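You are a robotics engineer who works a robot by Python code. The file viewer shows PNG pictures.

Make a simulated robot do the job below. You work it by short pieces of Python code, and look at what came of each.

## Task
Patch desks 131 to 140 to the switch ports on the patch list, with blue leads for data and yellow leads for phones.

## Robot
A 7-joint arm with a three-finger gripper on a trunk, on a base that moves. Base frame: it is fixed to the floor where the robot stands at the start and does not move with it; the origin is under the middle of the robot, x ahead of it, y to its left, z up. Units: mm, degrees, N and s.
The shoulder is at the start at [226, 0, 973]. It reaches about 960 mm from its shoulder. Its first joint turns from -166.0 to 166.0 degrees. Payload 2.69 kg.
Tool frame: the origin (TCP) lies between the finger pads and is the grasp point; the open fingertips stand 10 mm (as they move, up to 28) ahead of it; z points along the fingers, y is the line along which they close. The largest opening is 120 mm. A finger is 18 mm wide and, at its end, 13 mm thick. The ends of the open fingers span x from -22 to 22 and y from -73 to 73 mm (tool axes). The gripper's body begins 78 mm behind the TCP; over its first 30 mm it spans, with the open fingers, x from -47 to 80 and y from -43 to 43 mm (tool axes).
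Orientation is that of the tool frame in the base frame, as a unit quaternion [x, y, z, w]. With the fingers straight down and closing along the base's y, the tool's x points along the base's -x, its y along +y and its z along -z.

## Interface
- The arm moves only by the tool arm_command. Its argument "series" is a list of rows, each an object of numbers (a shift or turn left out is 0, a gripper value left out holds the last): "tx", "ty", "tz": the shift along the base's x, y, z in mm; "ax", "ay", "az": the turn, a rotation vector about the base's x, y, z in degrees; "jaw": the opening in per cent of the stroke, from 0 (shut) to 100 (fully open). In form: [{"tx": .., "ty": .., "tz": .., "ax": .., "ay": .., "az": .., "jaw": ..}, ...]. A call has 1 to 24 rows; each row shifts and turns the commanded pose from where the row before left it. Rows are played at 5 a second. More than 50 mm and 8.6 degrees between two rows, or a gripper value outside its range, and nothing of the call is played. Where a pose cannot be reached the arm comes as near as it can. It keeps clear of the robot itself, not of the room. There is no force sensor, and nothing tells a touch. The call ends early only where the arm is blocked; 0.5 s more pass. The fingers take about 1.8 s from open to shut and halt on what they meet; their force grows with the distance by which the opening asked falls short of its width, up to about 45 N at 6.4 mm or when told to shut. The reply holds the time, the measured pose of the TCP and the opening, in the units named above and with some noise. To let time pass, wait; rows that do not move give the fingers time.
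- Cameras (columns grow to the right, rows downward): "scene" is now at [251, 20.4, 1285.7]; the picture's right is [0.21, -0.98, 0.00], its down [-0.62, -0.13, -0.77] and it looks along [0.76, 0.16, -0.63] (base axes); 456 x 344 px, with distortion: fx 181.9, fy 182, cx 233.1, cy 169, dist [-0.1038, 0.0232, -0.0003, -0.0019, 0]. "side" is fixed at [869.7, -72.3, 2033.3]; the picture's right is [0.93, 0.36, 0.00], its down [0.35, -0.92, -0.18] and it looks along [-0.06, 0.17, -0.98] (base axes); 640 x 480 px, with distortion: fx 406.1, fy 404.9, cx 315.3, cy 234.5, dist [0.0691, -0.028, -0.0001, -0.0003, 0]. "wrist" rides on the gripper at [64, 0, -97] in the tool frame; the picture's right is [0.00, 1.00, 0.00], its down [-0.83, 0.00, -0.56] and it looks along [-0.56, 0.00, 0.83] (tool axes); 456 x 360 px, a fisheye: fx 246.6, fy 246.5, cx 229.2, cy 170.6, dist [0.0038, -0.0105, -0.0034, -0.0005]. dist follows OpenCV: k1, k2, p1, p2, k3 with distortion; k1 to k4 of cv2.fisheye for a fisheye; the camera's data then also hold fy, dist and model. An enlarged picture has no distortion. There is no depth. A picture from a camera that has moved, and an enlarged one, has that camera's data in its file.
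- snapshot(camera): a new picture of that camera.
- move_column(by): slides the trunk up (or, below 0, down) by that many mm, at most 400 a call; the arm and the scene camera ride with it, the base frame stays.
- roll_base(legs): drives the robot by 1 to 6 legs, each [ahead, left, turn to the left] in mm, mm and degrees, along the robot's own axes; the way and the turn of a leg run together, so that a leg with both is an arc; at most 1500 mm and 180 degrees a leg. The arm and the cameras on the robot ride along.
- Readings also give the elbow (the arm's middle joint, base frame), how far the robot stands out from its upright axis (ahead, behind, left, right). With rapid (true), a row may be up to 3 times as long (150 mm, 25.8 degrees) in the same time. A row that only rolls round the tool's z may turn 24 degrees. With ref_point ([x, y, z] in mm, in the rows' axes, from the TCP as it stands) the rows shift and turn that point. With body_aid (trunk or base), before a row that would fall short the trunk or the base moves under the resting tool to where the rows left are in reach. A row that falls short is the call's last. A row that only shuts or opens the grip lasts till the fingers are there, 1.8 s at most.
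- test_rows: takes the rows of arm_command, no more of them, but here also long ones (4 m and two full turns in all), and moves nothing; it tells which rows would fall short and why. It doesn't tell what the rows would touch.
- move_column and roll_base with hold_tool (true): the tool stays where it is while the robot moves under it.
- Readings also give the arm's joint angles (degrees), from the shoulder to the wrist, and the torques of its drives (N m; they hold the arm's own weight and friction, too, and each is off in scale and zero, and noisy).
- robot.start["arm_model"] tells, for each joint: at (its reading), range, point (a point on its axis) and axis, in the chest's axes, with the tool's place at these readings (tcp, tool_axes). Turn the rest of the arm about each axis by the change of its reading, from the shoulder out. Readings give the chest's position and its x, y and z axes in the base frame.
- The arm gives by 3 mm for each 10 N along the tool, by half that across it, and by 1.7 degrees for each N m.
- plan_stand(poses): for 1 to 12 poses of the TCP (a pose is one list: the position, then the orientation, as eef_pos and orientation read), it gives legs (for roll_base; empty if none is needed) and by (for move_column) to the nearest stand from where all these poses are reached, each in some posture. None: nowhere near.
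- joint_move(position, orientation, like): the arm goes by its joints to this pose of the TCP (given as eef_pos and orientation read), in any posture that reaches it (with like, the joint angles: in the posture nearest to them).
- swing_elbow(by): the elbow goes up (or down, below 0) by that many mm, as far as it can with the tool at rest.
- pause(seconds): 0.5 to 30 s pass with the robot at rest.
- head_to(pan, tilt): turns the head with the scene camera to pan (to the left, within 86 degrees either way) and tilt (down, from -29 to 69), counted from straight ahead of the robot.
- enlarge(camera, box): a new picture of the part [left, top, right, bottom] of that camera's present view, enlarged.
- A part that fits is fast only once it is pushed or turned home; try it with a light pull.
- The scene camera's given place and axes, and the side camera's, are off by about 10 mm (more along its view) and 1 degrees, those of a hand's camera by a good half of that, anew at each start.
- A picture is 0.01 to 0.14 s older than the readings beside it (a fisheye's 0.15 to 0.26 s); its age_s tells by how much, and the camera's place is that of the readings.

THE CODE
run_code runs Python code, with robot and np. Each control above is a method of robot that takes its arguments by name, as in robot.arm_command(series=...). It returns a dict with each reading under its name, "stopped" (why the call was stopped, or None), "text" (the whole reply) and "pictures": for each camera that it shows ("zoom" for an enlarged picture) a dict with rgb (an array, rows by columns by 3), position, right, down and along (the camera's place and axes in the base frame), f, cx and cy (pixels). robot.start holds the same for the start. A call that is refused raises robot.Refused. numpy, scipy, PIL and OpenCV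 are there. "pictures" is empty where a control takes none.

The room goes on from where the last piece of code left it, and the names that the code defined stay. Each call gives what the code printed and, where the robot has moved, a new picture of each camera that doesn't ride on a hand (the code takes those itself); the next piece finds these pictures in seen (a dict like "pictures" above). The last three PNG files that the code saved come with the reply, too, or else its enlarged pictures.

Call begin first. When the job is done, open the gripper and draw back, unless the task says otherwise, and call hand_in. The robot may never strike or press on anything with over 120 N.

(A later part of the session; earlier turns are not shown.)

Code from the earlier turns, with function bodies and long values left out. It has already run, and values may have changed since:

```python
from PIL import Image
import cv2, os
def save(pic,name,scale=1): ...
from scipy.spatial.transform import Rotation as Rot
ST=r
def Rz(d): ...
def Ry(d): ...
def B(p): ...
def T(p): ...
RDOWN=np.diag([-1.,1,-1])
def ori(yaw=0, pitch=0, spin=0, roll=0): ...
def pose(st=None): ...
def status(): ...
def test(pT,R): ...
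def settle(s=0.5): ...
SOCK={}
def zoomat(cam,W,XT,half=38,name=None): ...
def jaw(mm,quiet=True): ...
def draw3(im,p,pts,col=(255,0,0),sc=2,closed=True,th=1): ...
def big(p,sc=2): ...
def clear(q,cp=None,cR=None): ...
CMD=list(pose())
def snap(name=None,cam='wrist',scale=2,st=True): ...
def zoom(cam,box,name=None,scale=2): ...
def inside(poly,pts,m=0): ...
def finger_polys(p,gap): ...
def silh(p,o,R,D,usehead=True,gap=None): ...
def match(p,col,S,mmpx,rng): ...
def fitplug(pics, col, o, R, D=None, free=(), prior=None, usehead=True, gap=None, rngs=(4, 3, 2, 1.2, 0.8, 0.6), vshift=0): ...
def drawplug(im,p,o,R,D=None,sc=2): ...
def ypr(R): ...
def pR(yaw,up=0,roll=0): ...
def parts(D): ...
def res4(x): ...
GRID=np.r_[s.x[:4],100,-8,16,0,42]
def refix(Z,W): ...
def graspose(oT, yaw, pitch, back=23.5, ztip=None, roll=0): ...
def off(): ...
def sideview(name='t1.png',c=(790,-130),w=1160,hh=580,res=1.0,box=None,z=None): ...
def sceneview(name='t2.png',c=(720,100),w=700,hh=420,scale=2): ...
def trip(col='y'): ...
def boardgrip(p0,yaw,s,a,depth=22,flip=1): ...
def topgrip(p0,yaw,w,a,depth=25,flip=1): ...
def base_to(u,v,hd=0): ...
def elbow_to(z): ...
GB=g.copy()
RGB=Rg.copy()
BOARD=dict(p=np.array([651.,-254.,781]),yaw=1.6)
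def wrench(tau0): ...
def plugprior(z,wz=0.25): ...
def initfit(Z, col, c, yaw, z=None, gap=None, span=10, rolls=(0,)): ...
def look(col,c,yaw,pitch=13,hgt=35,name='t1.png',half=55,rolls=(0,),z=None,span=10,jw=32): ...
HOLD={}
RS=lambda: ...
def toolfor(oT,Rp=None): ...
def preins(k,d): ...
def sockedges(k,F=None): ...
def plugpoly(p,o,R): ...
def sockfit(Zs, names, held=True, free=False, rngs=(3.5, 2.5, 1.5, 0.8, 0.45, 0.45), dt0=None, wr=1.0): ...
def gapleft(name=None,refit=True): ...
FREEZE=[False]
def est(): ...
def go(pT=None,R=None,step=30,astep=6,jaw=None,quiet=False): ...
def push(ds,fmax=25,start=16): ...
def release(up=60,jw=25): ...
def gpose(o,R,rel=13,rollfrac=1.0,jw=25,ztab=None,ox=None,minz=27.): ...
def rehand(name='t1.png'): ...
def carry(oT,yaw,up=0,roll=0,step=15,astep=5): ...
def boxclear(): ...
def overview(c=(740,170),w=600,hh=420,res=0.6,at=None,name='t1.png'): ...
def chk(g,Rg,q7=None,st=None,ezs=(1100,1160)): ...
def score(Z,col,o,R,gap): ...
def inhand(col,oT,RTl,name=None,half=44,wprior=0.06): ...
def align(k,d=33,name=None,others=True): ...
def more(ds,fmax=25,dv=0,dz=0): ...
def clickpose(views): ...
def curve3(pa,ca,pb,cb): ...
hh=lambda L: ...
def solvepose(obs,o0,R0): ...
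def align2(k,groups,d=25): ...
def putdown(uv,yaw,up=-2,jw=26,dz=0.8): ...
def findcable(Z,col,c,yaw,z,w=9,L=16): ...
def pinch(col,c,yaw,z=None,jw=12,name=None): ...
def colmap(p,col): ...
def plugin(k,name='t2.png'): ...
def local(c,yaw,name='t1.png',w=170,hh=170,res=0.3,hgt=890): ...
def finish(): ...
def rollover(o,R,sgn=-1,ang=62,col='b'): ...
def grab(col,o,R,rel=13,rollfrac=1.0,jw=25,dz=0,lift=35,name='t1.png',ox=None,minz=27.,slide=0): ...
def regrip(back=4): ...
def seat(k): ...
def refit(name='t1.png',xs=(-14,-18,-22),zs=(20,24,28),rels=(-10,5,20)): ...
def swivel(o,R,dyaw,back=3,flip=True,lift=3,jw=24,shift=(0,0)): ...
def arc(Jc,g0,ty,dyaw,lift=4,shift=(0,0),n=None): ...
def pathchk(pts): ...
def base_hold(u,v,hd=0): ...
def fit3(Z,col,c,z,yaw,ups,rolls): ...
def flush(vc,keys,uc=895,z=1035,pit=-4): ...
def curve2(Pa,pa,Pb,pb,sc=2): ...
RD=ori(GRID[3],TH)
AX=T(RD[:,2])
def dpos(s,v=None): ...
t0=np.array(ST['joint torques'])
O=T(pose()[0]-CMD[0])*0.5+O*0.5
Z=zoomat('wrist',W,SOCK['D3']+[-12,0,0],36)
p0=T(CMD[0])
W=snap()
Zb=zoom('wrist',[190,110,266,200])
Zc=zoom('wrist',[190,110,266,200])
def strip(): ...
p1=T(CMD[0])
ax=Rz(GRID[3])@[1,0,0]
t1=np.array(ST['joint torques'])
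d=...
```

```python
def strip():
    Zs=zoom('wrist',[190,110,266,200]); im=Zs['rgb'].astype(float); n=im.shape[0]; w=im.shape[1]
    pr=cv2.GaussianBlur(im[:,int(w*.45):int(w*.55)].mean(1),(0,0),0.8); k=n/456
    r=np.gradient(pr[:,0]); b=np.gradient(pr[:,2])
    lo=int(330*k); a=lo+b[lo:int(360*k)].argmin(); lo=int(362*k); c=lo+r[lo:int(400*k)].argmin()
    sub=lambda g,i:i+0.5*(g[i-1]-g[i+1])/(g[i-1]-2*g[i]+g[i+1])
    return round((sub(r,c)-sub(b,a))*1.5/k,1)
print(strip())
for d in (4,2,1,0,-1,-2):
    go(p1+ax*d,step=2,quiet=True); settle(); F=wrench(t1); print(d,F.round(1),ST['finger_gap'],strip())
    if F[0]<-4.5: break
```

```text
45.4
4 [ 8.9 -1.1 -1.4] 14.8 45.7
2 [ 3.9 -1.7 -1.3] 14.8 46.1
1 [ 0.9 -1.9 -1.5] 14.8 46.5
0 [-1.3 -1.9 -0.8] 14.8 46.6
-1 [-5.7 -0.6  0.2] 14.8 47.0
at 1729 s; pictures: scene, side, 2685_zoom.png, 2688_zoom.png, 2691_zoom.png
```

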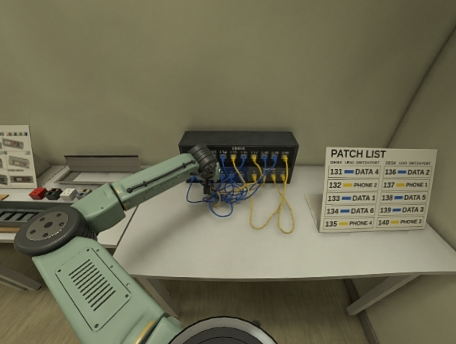

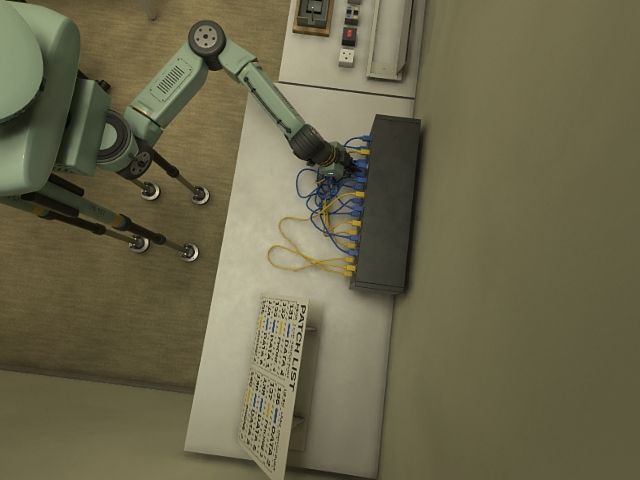

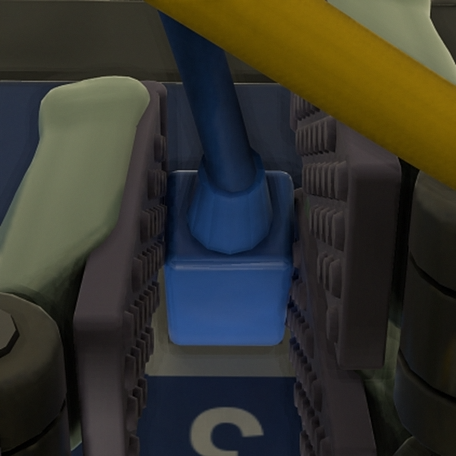

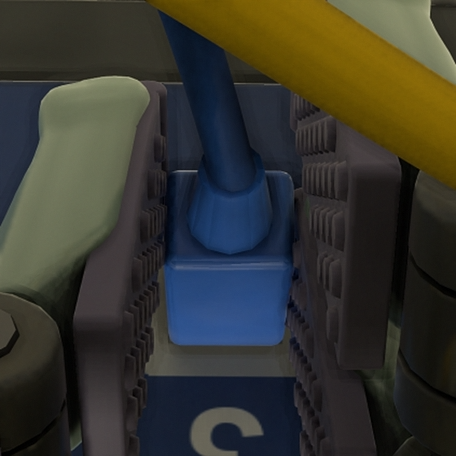

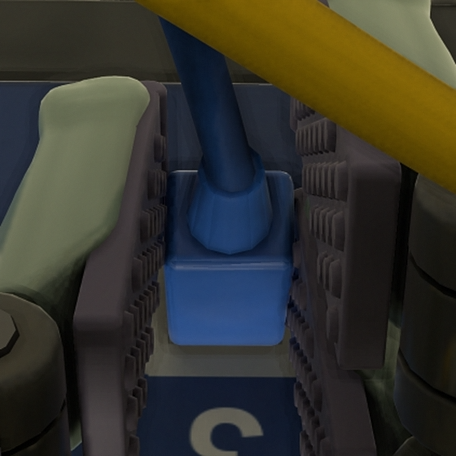

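```python
for d in (2,5,2):
    go(p1+ax*d+[0,0.4,0],step=2,quiet=True); settle(); print(d,wrench(t1).round(1),strip())
jaw(21); settle()
Zc=zoom('wrist',[190,110,266,200]); save(Zc,'t1.png',1.5)
for s in (15,40,65):
    go(p1-AX*s,step=6,quiet=True)
jaw(3); pe=p1-AX*75; go(pe,step=6,quiet=True); go(np.r_[pe[0],115,pe[2]],step=6,quiet=True); go(np.r_[pe[0],115,pe[2]]-AX*90,step=10,quiet=True); FREEZE[0]=False
W=snap('t2.png')
go([790,120,1050],ori(0,5),quiet=True); elbow_to(1170); base_to(120,50)
A=flush(165,['131','132','133','D1','D3','D4']); A+=flush(200,['D2','D3']); A+=flush(95,['134','D5']); A+=flush(-110,['P3','P4'])
Image.fromarray(np.vstack([np.hstack(A[:6]),np.hstack(A[6:])])).save('t3.png')
```

```text
2 [ 3.1 -0.6 -1.8] 47.0
5 [11.  -0.9 -1.7] 46.4
2 [ 2.9 -0.7 -1.8] 46.7
base [122.74  49.48] -0.3999999999999986
t 1747 T [ 854.44  107.12 1049.1 ] err [0. 0. 0.] [0. 0. 0.] gap 2.5 q [ -57  112   72   92 -110 -102  -40] elb [ 552.  311. 1171.]
at 1755 s; pictures: scene, side, t1.png, t2.png, t3.png
```

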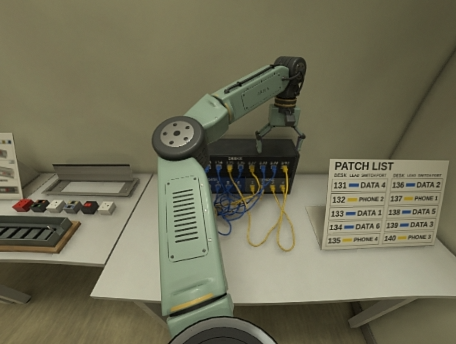

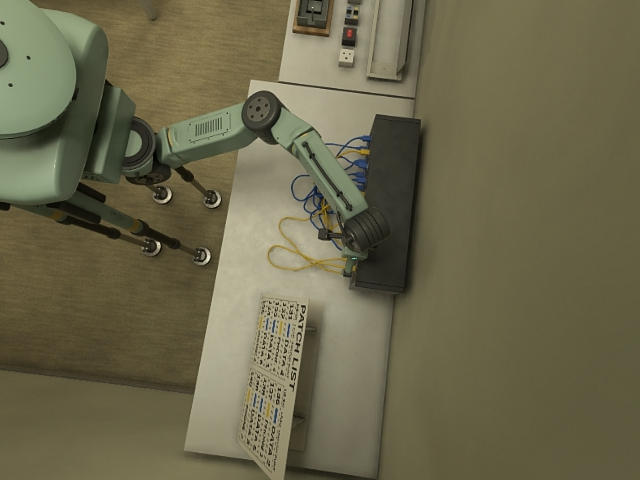

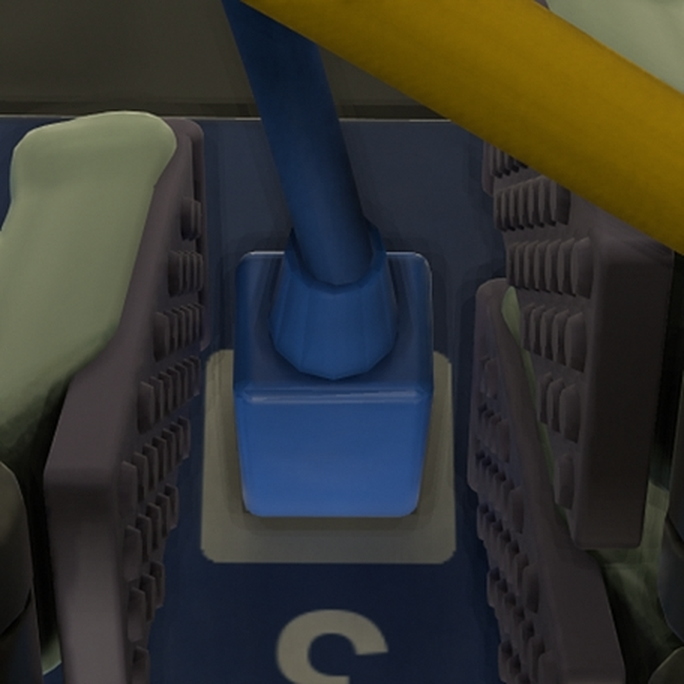

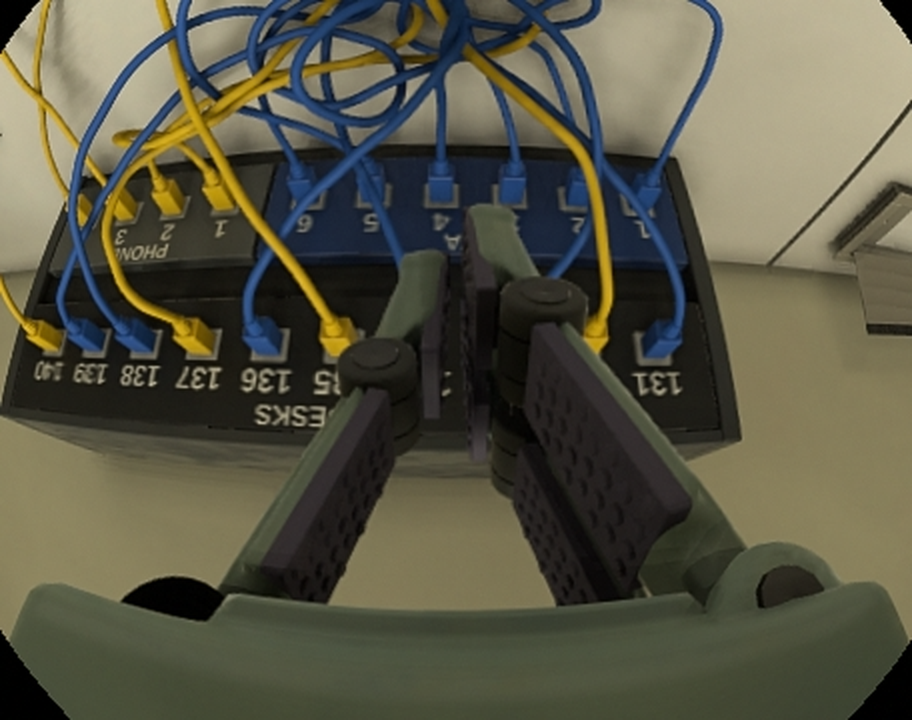

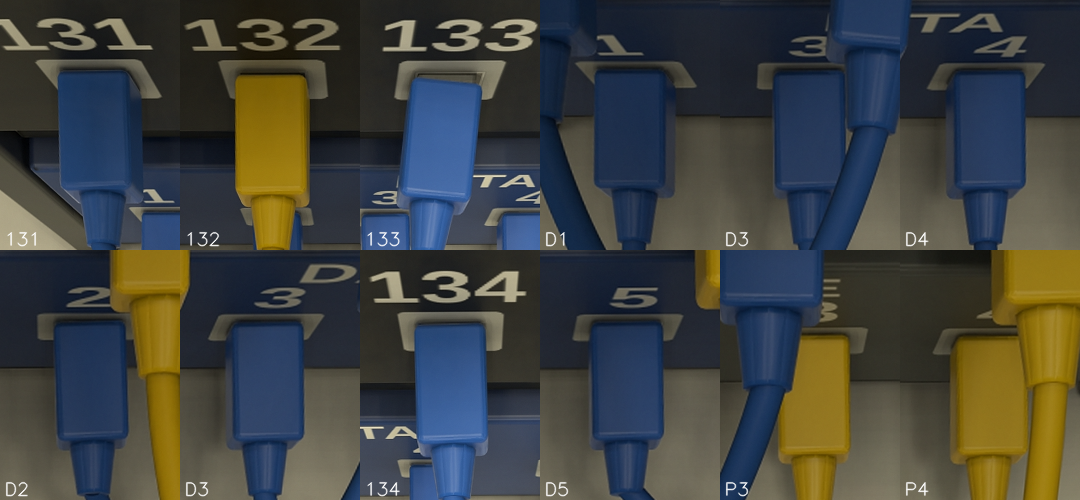

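```python
HOLD.update(col='b',o=np.array([-25.,0.6,27.]),R=RDOWN.T@Ry(5))
print(Rot.from_matrix(RDOWN@HOLD['R']).as_euler('ZYX',degrees=True),boxclear())
g,Rg=preins('133',1.5); print(g)
go([870,100,1040],ori(0,0),jaw=28/1.2,quiet=True); go(g-off()+[-8,0,70],Rg,quiet=True); jaw(28); go(g-off()+[-4,0,28],step=8,quiet=True); print(clear(ST['joint angles']))
W=snap('t1.png'); Z=zoomat('wrist',W,SOCK['133']+[-14,0,0],42)
o0=B(SOCK['133']+[-1.5,0,0]); R0=pR(-4,0,0)
o,R,_,q,_=fitplug([Z],'b',o0,R0,gap=ST['finger_gap']+1,usehead=False,prior=lambda a,b:np.r_[(a-o0)*0.1,Rot.from_matrix(b@R0.T).as_rotvec(degrees=True)*0.03],rngs=(3,2,1.2,0.8,0.6))
print(T(o)-SOCK['133'],ypr(R),q); Image.fromarray(drawplug(big(Z,1.6),Z,o,R,sc=1.6)).save('t2.png')
res=sockfit([Z],['133']); print(T(res[0][:3]),T(res[0][3:6]),res[1:]); status()
```

```text
[0. 5. 0.] (np.float64(12.4), np.float64(-2.9))
[900.17 141.7  951.82]
{'board': 357, 'rack': 31, 'table': 233, 'wall': 141}
[-2.17  0.3  -0.44] [-5.93 -0.77  0.67] (107, 0.04)
[-0.46  0.33  0.  ] [0.02 0.   0.  ] ({'133': 16}, 0.015)
t 1761 T [896.25 140.86 979.8 ] err [ 0.2  -1.45  0.74] [-0.12  0.16  0.08] gap 28.0 q [ -56  105   78   88 -102  -98  -35] elb [ 572.  317. 1132.]
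at 1761 s; pictures: scene, side, t1.png, t2.png
```

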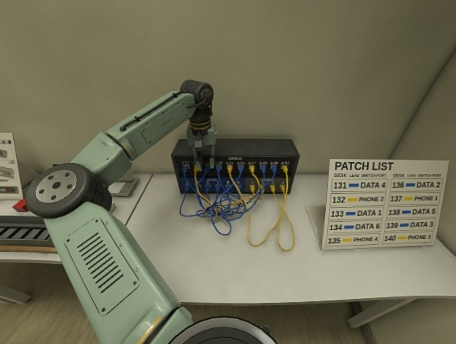

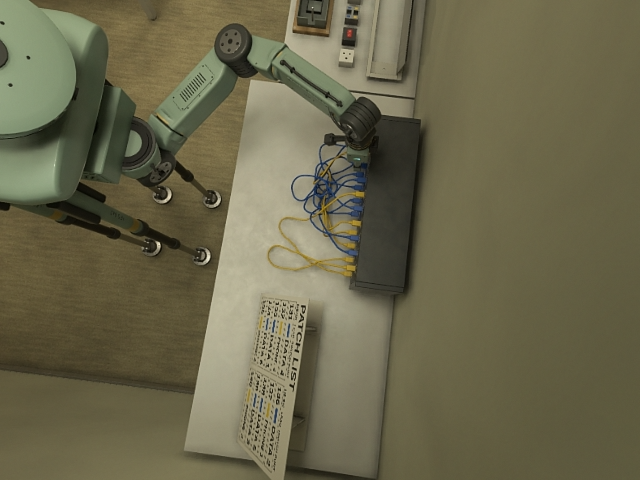

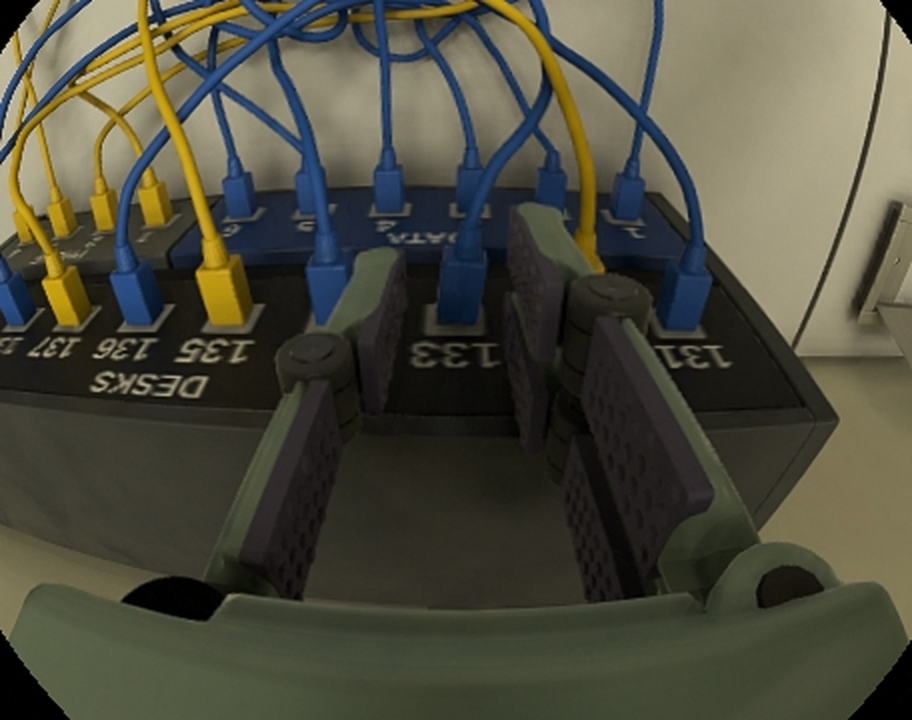

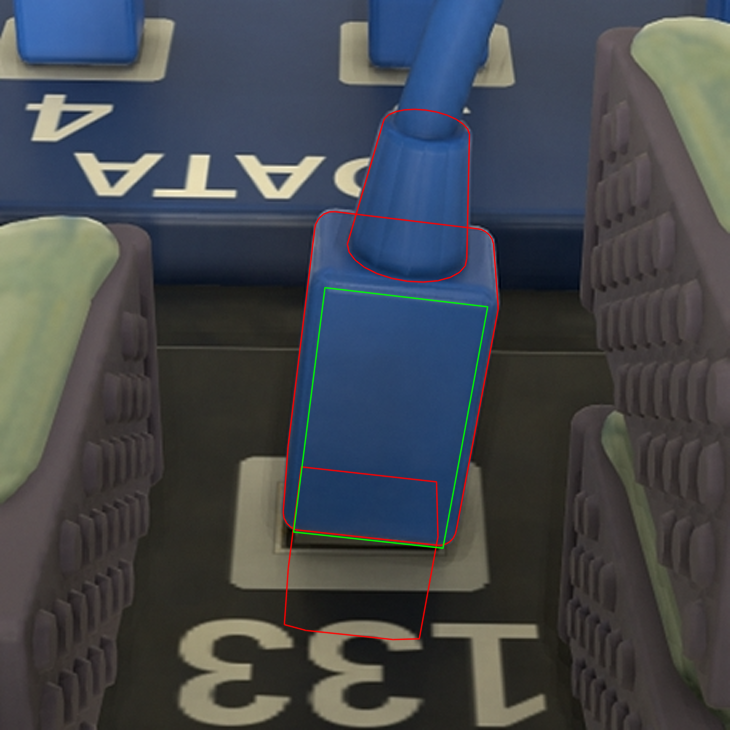

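```python
HOLD.update(o=np.array([-24.5,0.6,27.]))
g,Rg=toolfor(SOCK['133']+[-2.2,-0.3,-0.4]); pn=T(CMD[0])+g-T(W['tcp']); print(pn-T(CMD[0]))
FREEZE[0]=True; go(pn+[-1,0,10],step=6,quiet=True); settle(); t1=np.array(ST['joint torques']); go(pn,step=4,quiet=True); settle(); print('down',wrench(t1).round(1))
save(zoom('wrist',[190,112,266,212]),'t1.png',1.2)
t1=np.array(ST['joint torques']); print(jaw(17),jaw(12)); settle(); print('closing',wrench(t1).round(1)); print(jaw(6)); settle(); print('closing',wrench(t1).round(1))
gapleft('t2.png')
```

```text
[  3.63  -0.02 -28.02]
down [ 0.2 -0.1 -0.3]
17.0 14.8
closing [ 0.2 -0.1  0.8]
14.8
closing [0.3 0.3 0.3]
gap left 1.9 slip [ 0.1 -0.8  1.1] [-2.8 -0.   1.3]
at 1768 s; pictures: scene, side, t1.png, t2.png
```

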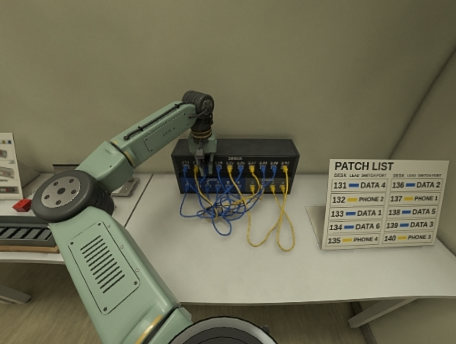

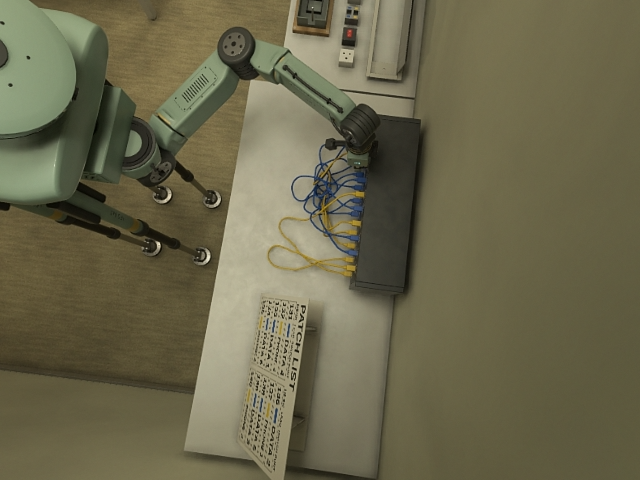

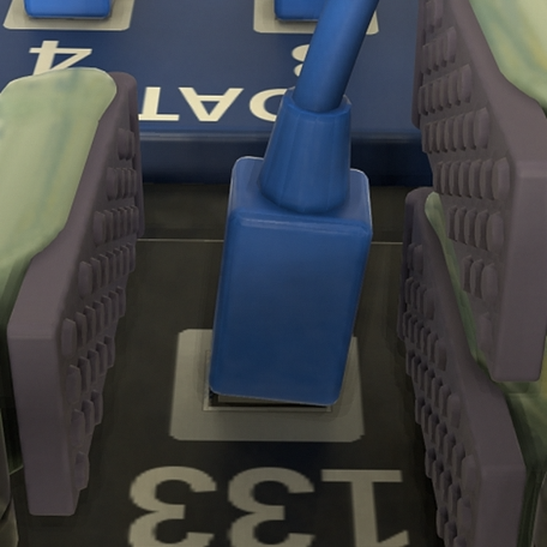

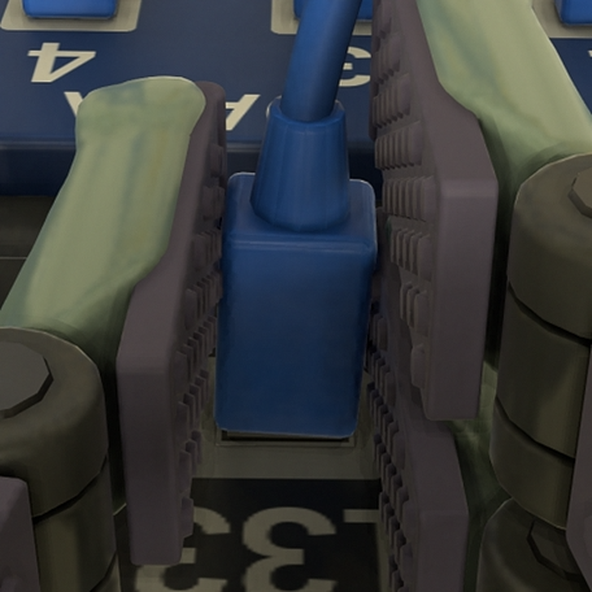

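```python
pn=pn+[0,-1.0,0]; go(pn,step=2,quiet=True); settle(); print(wrench(t1).round(1)); gapleft()
HOLD['home']=(pn+[2.2,0,0],Rg); HOLD['t0']=t1; HOLD['k']='133'
more([-1,0,1,2,3,4,5],fmax=13); gp=gapleft('t1.png')
```

```text
[-0.1 -2.7  0.4]
gap left 2.1 slip [ 0.2 -0.6  1. ] [-2.3 -0.6  1.3]
F -1:[ 3 -3  0] 0:[ 6 -4  0] 1:[ 9 -4  1] 2:[ 8 -3  1] 3:[10 -4  0] 4:[12 -4  1] 5:[15 -3  1] gap 14.8
gap left 0.1 slip [ 0.2 -0.4  0.9] [-1.8  0.   1.4]
at 1775 s; pictures: scene, side, t1.png
```

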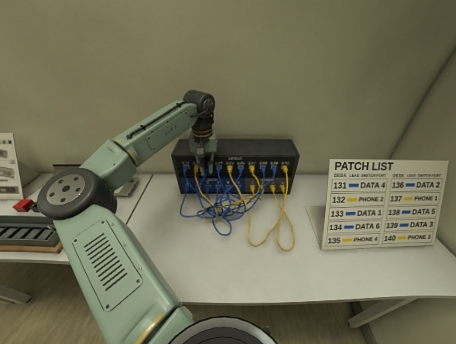

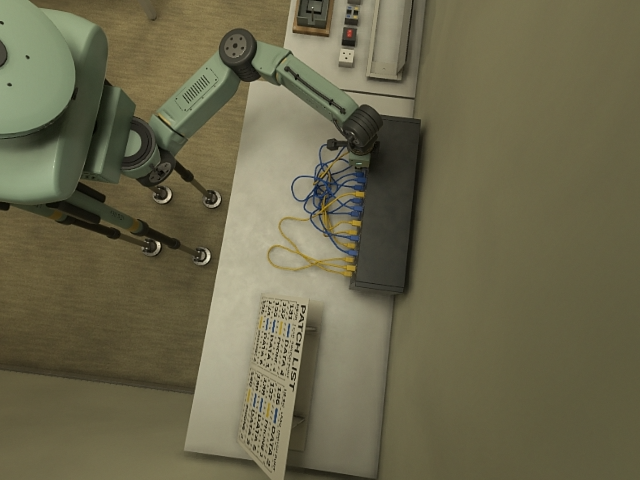

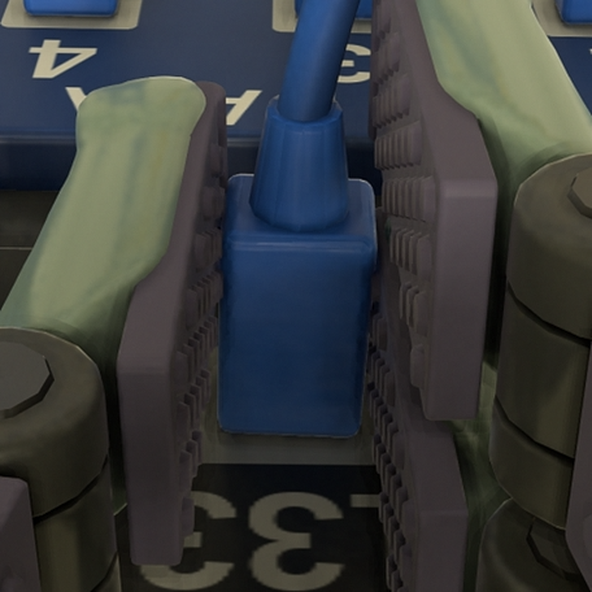

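```python
HOLD['home']=(HOLD['home'][0]+[0,0.7,0],Rg)
more([1,-1,-2.5]); print(gapleft('t1.png')); more([1,3.5,1])
HOLD['home']=(HOLD['home'][0]+[0.8,0,0],Rg); release(up=85); print(clear(ST['joint angles']))
A=flush(165,['131','132','133','D1','D3','D4']); A+=flush(60,['134','135','136','137','D6']); A.append(A[0]*0)
Image.fromarray(np.vstack([np.hstack(A[:6]),np.hstack(A[6:])])).save('t3.png')
```

```text
F 1:[ 6 -3  0] -1:[ 1 -1  0] -2.5:[-5 -2  0] gap 14.8
gap left 0.4 slip [ 0.1 -0.3  1. ] [-1.5 -0.5  1.5]
0.3999999999999879
F 1:[ 7 -3  0] 3.5:[13 -3  0] 1:[ 7 -1  1] gap 14.8
{'board': 361, 'rack': 91, 'table': 246, 'wall': 159}
at 1789 s; pictures: scene, side, t1.png, t3.png
```

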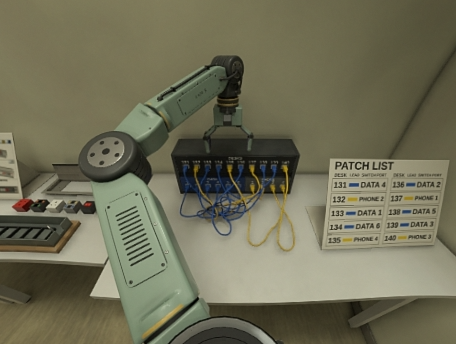

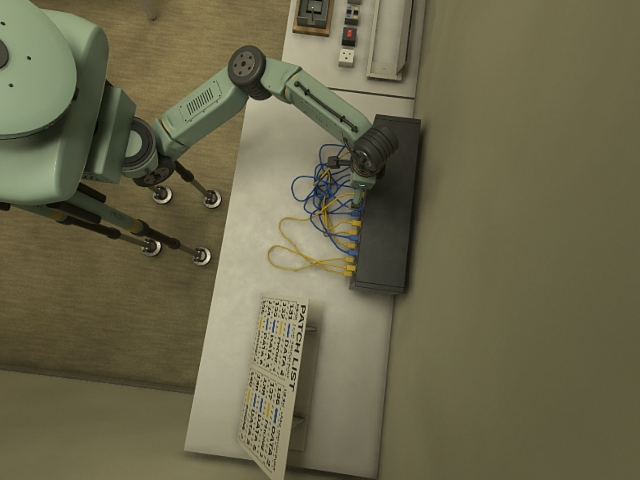

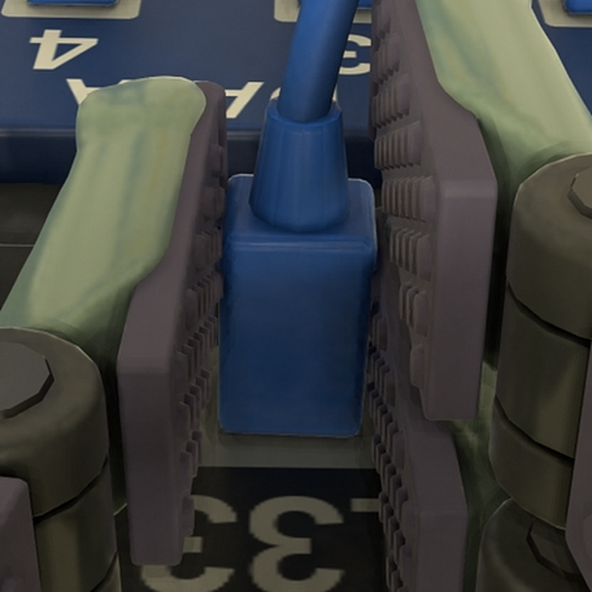

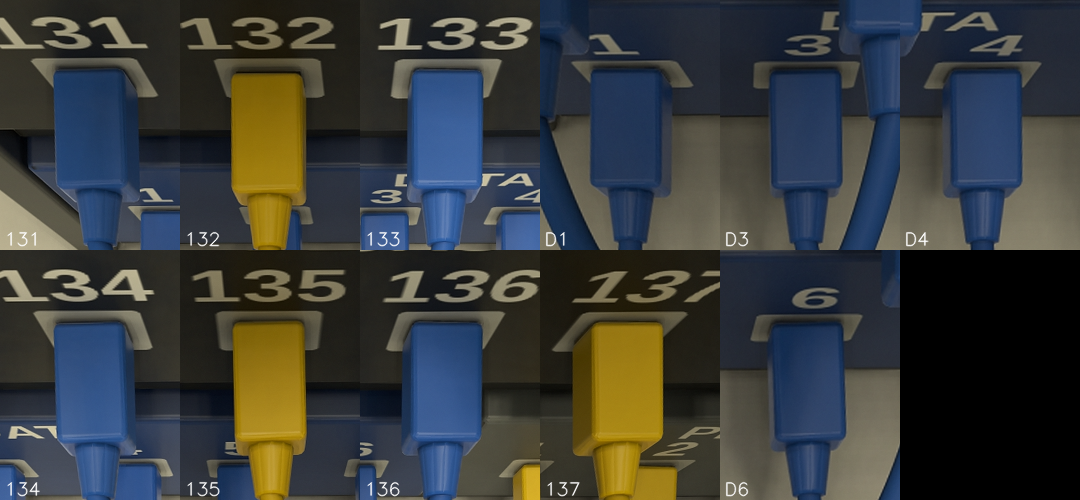

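```python
go([760,0,1060],ori(0,0),quiet=True); base_to(45,60); elbow_to(1160)
W=overview(c=(760,-120),w=400,hh=280,res=0.4,at=[750,-100,1020],name='t1.png')
S0=robot.start['pictures']['side']; S1=snap(cam='side')
a=np.hstack([S0['rgb'][200:480,180:420],S1['rgb'][200:480,180:420]]); Image.fromarray(a).resize((960,560),Image.LANCZOS).save('t2.png')
print(GB,T(RGB[:,0]),T(RGB[:,1]),T(RGB[:,2]))
```

```text
base [43.3  59.38] 0.20000000000000107
t 1792 T [ 682.77   12.42 1060.9 ] err [0. 0. 0.] [0. 0. 0.] gap 120.0 q [ -54  115   66  105 -121 -104  -61] elb [ 485.  301. 1191.]
[759.23 -51.08 960.82] [-0.37  0.7  -0.61] [ 0.87  0.02 -0.5 ] [-0.34 -0.71 -0.61]
at 1795 s; pictures: scene, side, t1.png, t2.png
```

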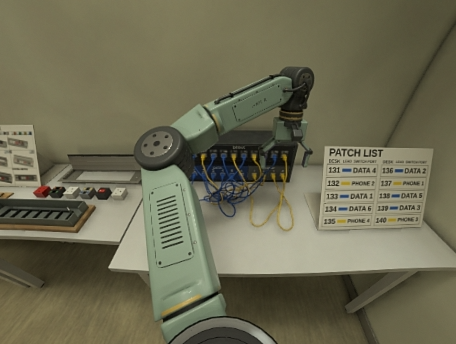

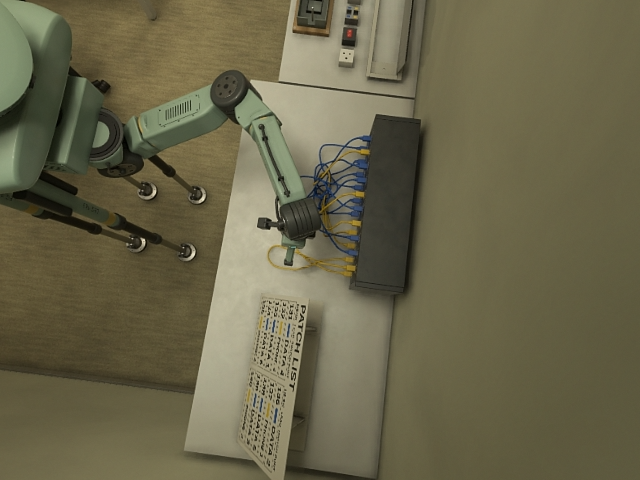

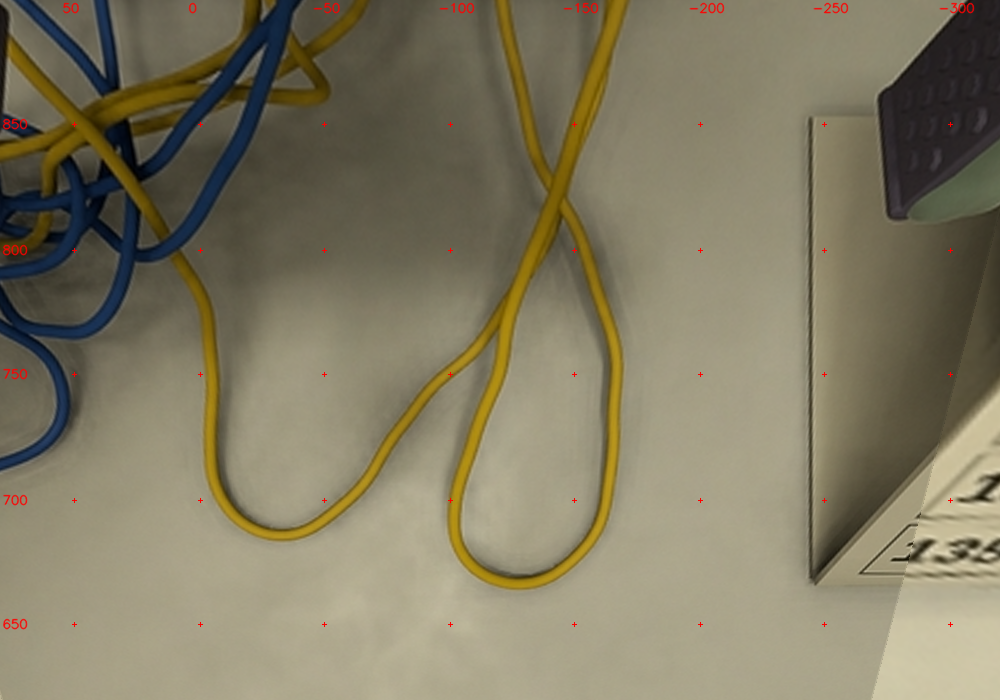

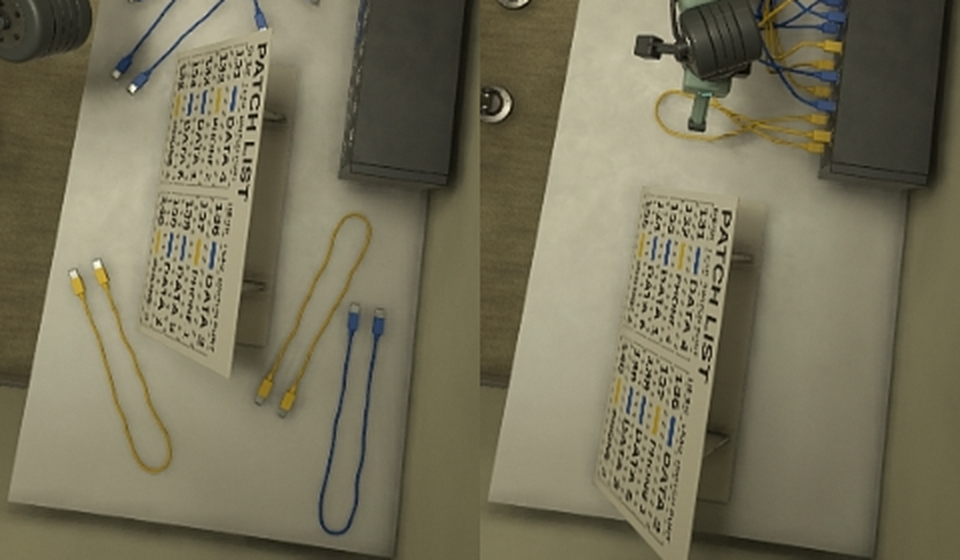

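```python
go([700,-60,920],ori(-52,0),jaw=40/1.2,quiet=True)
g,y=pinch('y',(698,-56),-52,name='t2.png')
O=off(); P4b=SOCK['P4']+[-33,0,0]
for p,yw in (([705,-52,830],y),([745,-5,845],y-15),([780,30,850],y-28),([762,8,812],y-22)):
    print('reach',np.linalg.norm(np.array(p)-[0,0,25]-P4b).round()); go(np.array(p,float)-O,ori(yw,0),step=10,quiet=True)
print(ST['finger_gap']); jaw(12); settle(); go(T(CMD[0])+[-10,0,70],step=12,quiet=True)
go([730,-70,980],ori(0,0),quiet=True)
W=overview(c=(760,-80),w=400,hh=280,res=0.4,at=[750,-80,1020],name='t1.png')
```

```text
cable [698.46 -55.61 783.5 ] -50.0
gap 3.5
reach 222.0
reach 218.0
reach 223.0
reach 219.0
3.5
at 1816 s; pictures: scene, side, t2.png, t1.png
```

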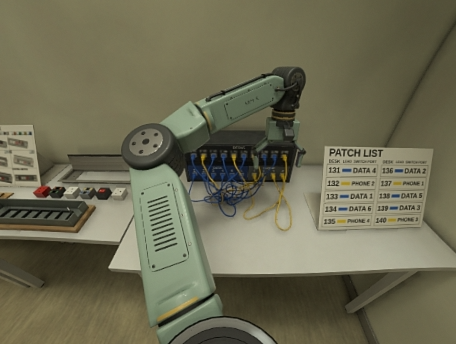

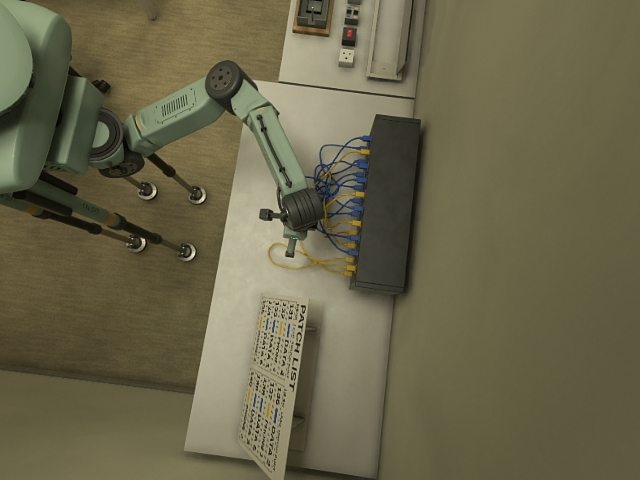

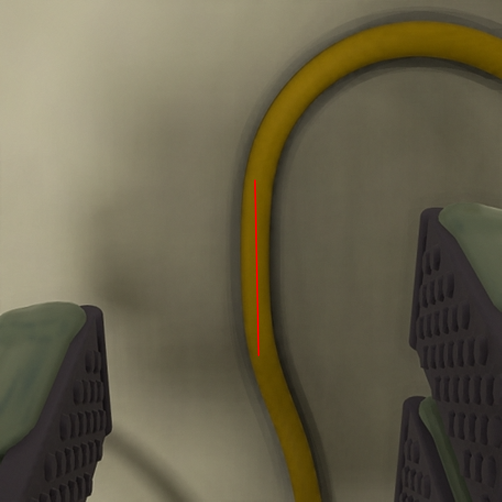

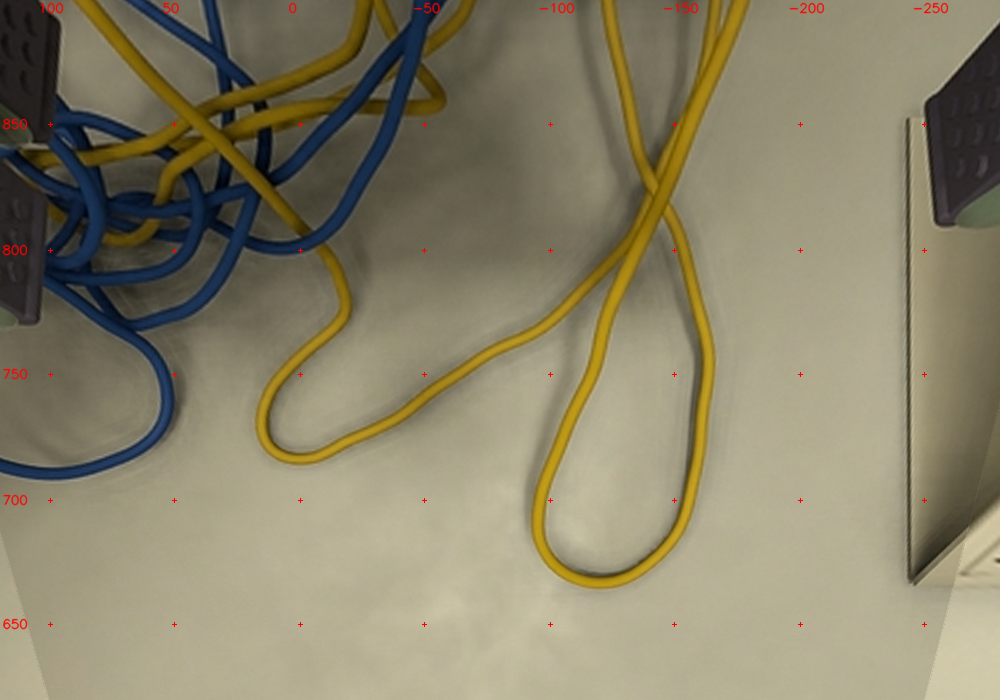

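```python
go([680,-115,920],ori(-90,0),jaw=40/1.2,quiet=True)
g,y=pinch('y',(667.5,-120),-90,name='t2.png')
O=off(); P3b=SOCK['P3']+[-33,0,0]; Ub=SOCK['140']+[-33,0,0]
for p,yw in (([680,-112,840],y),([712,-50,875],y-20),([760,5,905],y-45),([800,40,930],y-62),([770,10,880],y-50),([745,-18,835],y-38)):
    c=np.array(p)-[0,0,25]; print('reach',np.linalg.norm(c-P3b).round(),np.linalg.norm(c-Ub).round()); go(np.array(p,float)-O,ori(yw,0),step=10,quiet=True)
print(ST['finger_gap'],clear(ST['joint angles'])); jaw(12); settle(); go(T(CMD[0])+[-15,0,70],step=12,quiet=True)
go([730,-70,990],ori(-40,0),quiet=True)
W=overview(c=(760,-80),w=400,hh=280,res=0.4,at=[750,-80,1020],name='t1.png')
```

```text
cable [ 667.69 -120.07  783.5 ] -110.0
gap 3.6
reach 218.0 248.0
reach 199.0 225.0
reach 192.0 214.0
reach 201.0 216.0
reach 183.0 218.0
reach 183.0 234.0
3.2 {'board': 189, 'rack': 96, 'table': 92, 'wall': 246}
at 1849 s; pictures: scene, side, t2.png, t1.png
```

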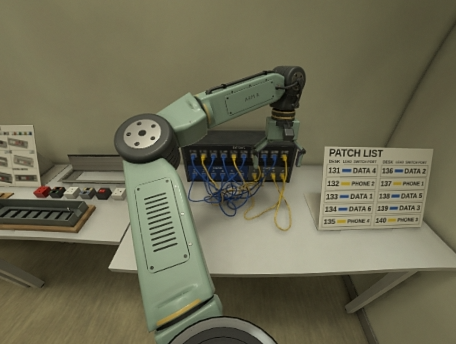

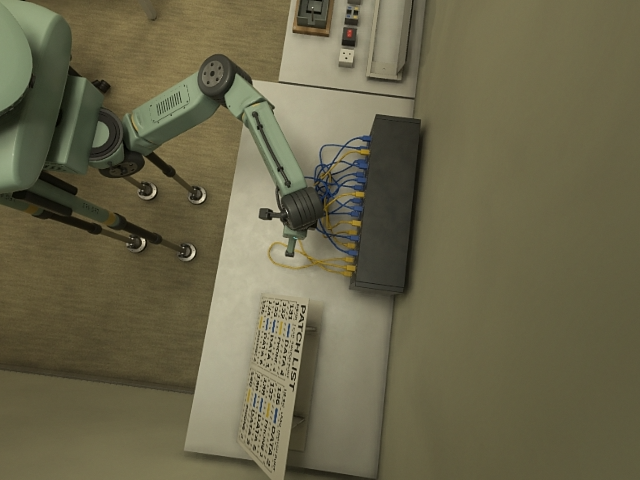

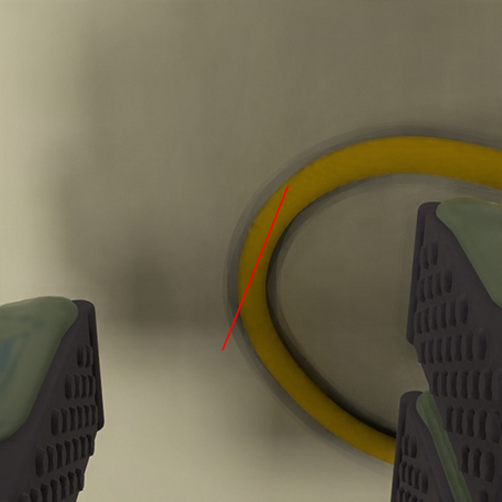

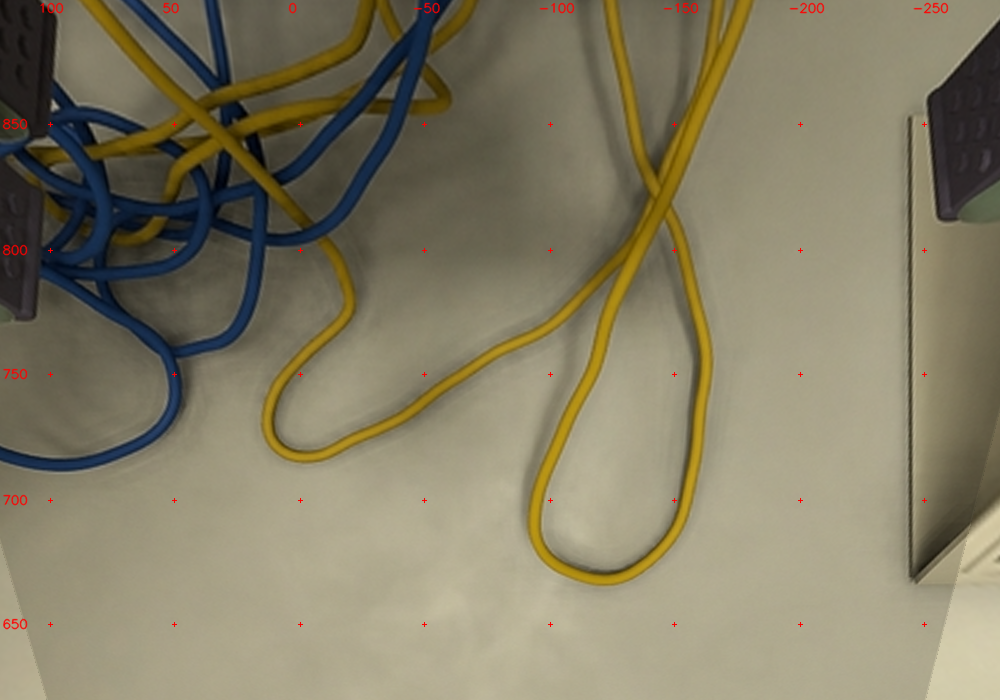

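```python
BOARD['p']=np.array([663.,-249,781]); BOARD['yaw']=0.0
gb,Rb=boardgrip(BOARD['p'],0.0,190,45,flip=-1,depth=30); gb=gb-3.7*T(Rb[:,1]); print(gb,GB)
for d in ([0,70,0],[0,0,0],[-12,190,0],[-12,260,0]): chk(gb+d,Rb,-60+100,None,ezs=(1160,))
print(test(gb+[0,90,40],Rb))
```

```text
[ 764.7  -259.2   964.54] [759.23 -51.08 960.82]
None 1160 [ -31  113  105   82 -169  -69   48] err 0.0 margin -5 {'board': 72, 'rack': 80, 'table': 180, 'wall': 181}
None 1160 [ -22  113  107   78 -170  -65   45] err 0.0 margin -6 {'board': 2, 'rack': 80, 'table': 180, 'wall': 181}
None 1160 [ -46  113  103   86 -168  -77   54] err 0.0 margin -4 {'board': 192, 'rack': 91, 'table': 180, 'wall': 193}
None 1160 [ -52  113  104   84 -168  -83   59] err 0.1 margin -4 {'board': 262, 'rack': 91, 'table': 180, 'wall': 193}
every row is in reach
at 1849 s; pictures: scene, side
```

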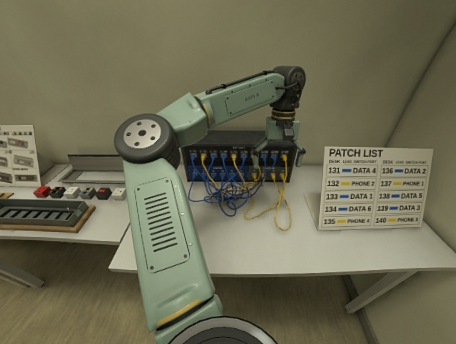

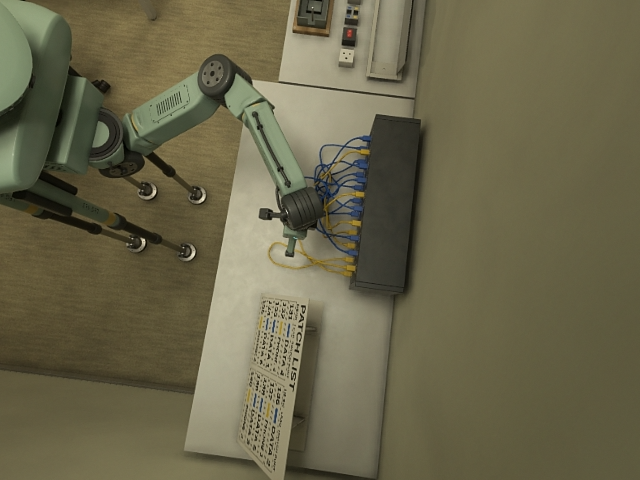

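```python
for d in ([0,0,0],[-12,190,0]): chk(gb+d,Rb,40,None,ezs=(1060,1100))
go([750,-90,1020],ori(-45,0),jaw=45,quiet=True); elbow_to(1110)
go(gb+[0,110,40],Rb,quiet=True); go(gb+[0,75,5],step=12,quiet=True); settle(); est(); status(); print(clear(ST['joint angles']))
W=snap(); im=big(W,2); Rbd=Rz(BOARD['yaw']); E=BOARD['p']+np.array([[0,0,0],[0.5*295,0,0.866*295]])@Rbd.T
draw3(im,W,B(E[0]+np.linspace(0,1,20)[:,None]*(E[1]-E[0])),sc=2); Image.fromarray(im).save('t1.png')
```

```text
None 1060 [ -24   95   83   78 -140  -73   27] err 0.0 margin 24 {'board': 2, 'rack': 80, 'table': 180, 'wall': 181}
None 1100 [ -25  102   92   78 -151  -69   33] err 0.0 margin 13 {'board': 2, 'rack': 80, 'table': 180, 'wall': 181}
None 1060 [ -47   95   83   86 -145  -84   37] err 0.0 margin 19 {'board': 192, 'rack': 91, 'table': 180, 'wall': 193}
None 1100 [ -47  102   90   86 -153  -80   43] err 0.1 margin 11 {'board': 192, 'rack': 91, 'table': 180, 'wall': 193}
t 1856 T [ 763.33 -182.33  971.1 ] err [-1.36  1.88  1.56] [-0.02 -0.25 -0.19] gap 54.5 q [ -28   77   62   83 -120  -91   19] elb [595. 203. 972.]
{'board': 78, 'rack': 85, 'table': 117, 'wall': 182}
at 1857 s; pictures: scene, side, t1.png
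```

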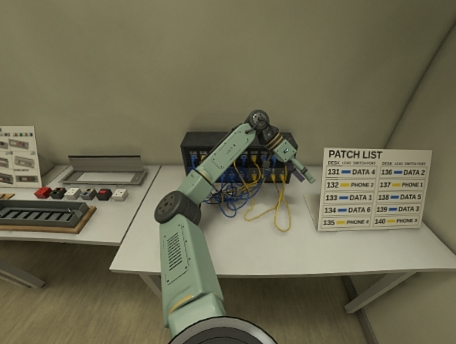

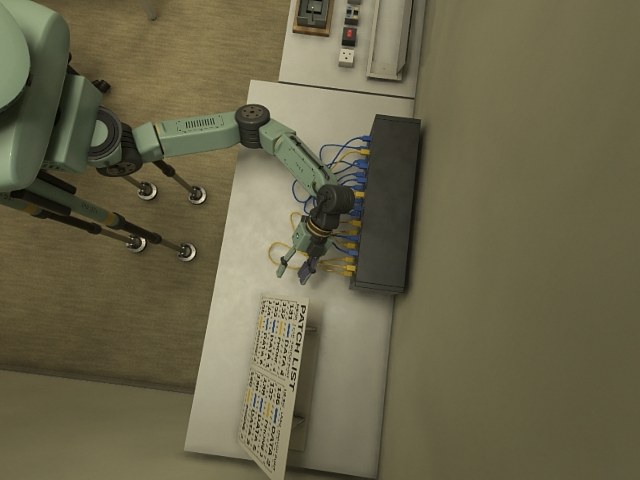

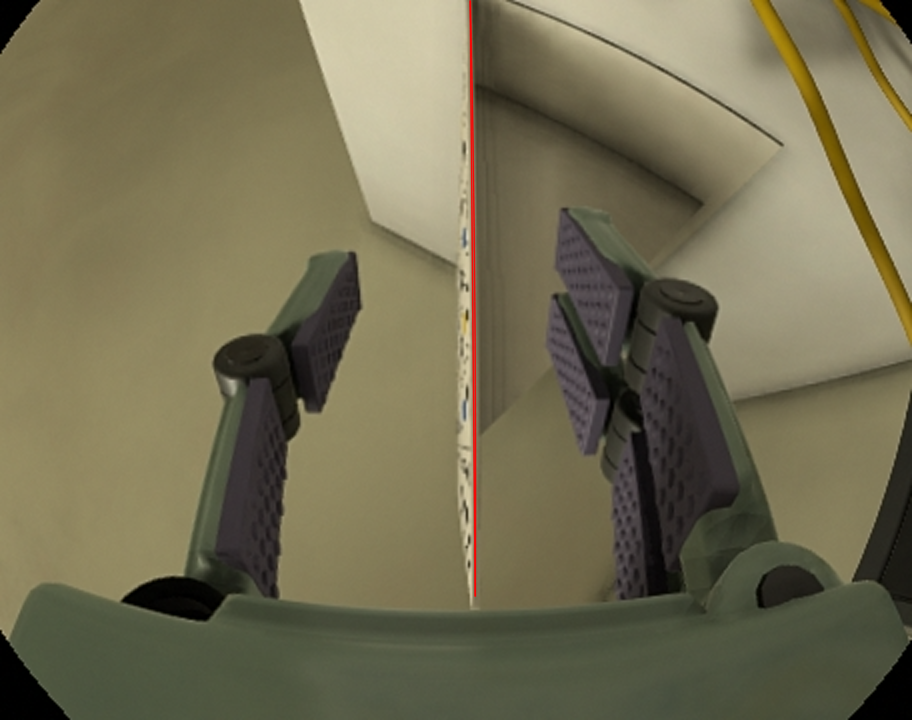

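```python
elbow_to(1060); yv=T(Rb[:,1]); FREEZE[0]=True
go(gb+yv*4+[0,35,0],step=10,quiet=True); settle(); t0=np.array(ST['joint torques']); go(gb+yv*4,step=8,quiet=True); settle(); print(wrench(t0).round(1)); status()
W=snap('t1.png'); Z=zoom('wrist',[170,100,290,220]); save(Z,'t2.png',1.5)
```

```text
[-0.1 -0.   0.2]
t 1861 T [ 767.72 -256.9   965.7 ] err [-0.44  2.3   3.16] [-0.03 -0.2  -0.11] gap 54.5 q [ -24   90   79   78 -134  -76   25] elb [ 613.  176. 1046.]
at 1862 s; pictures: scene, side, t1.png, t2.png
```

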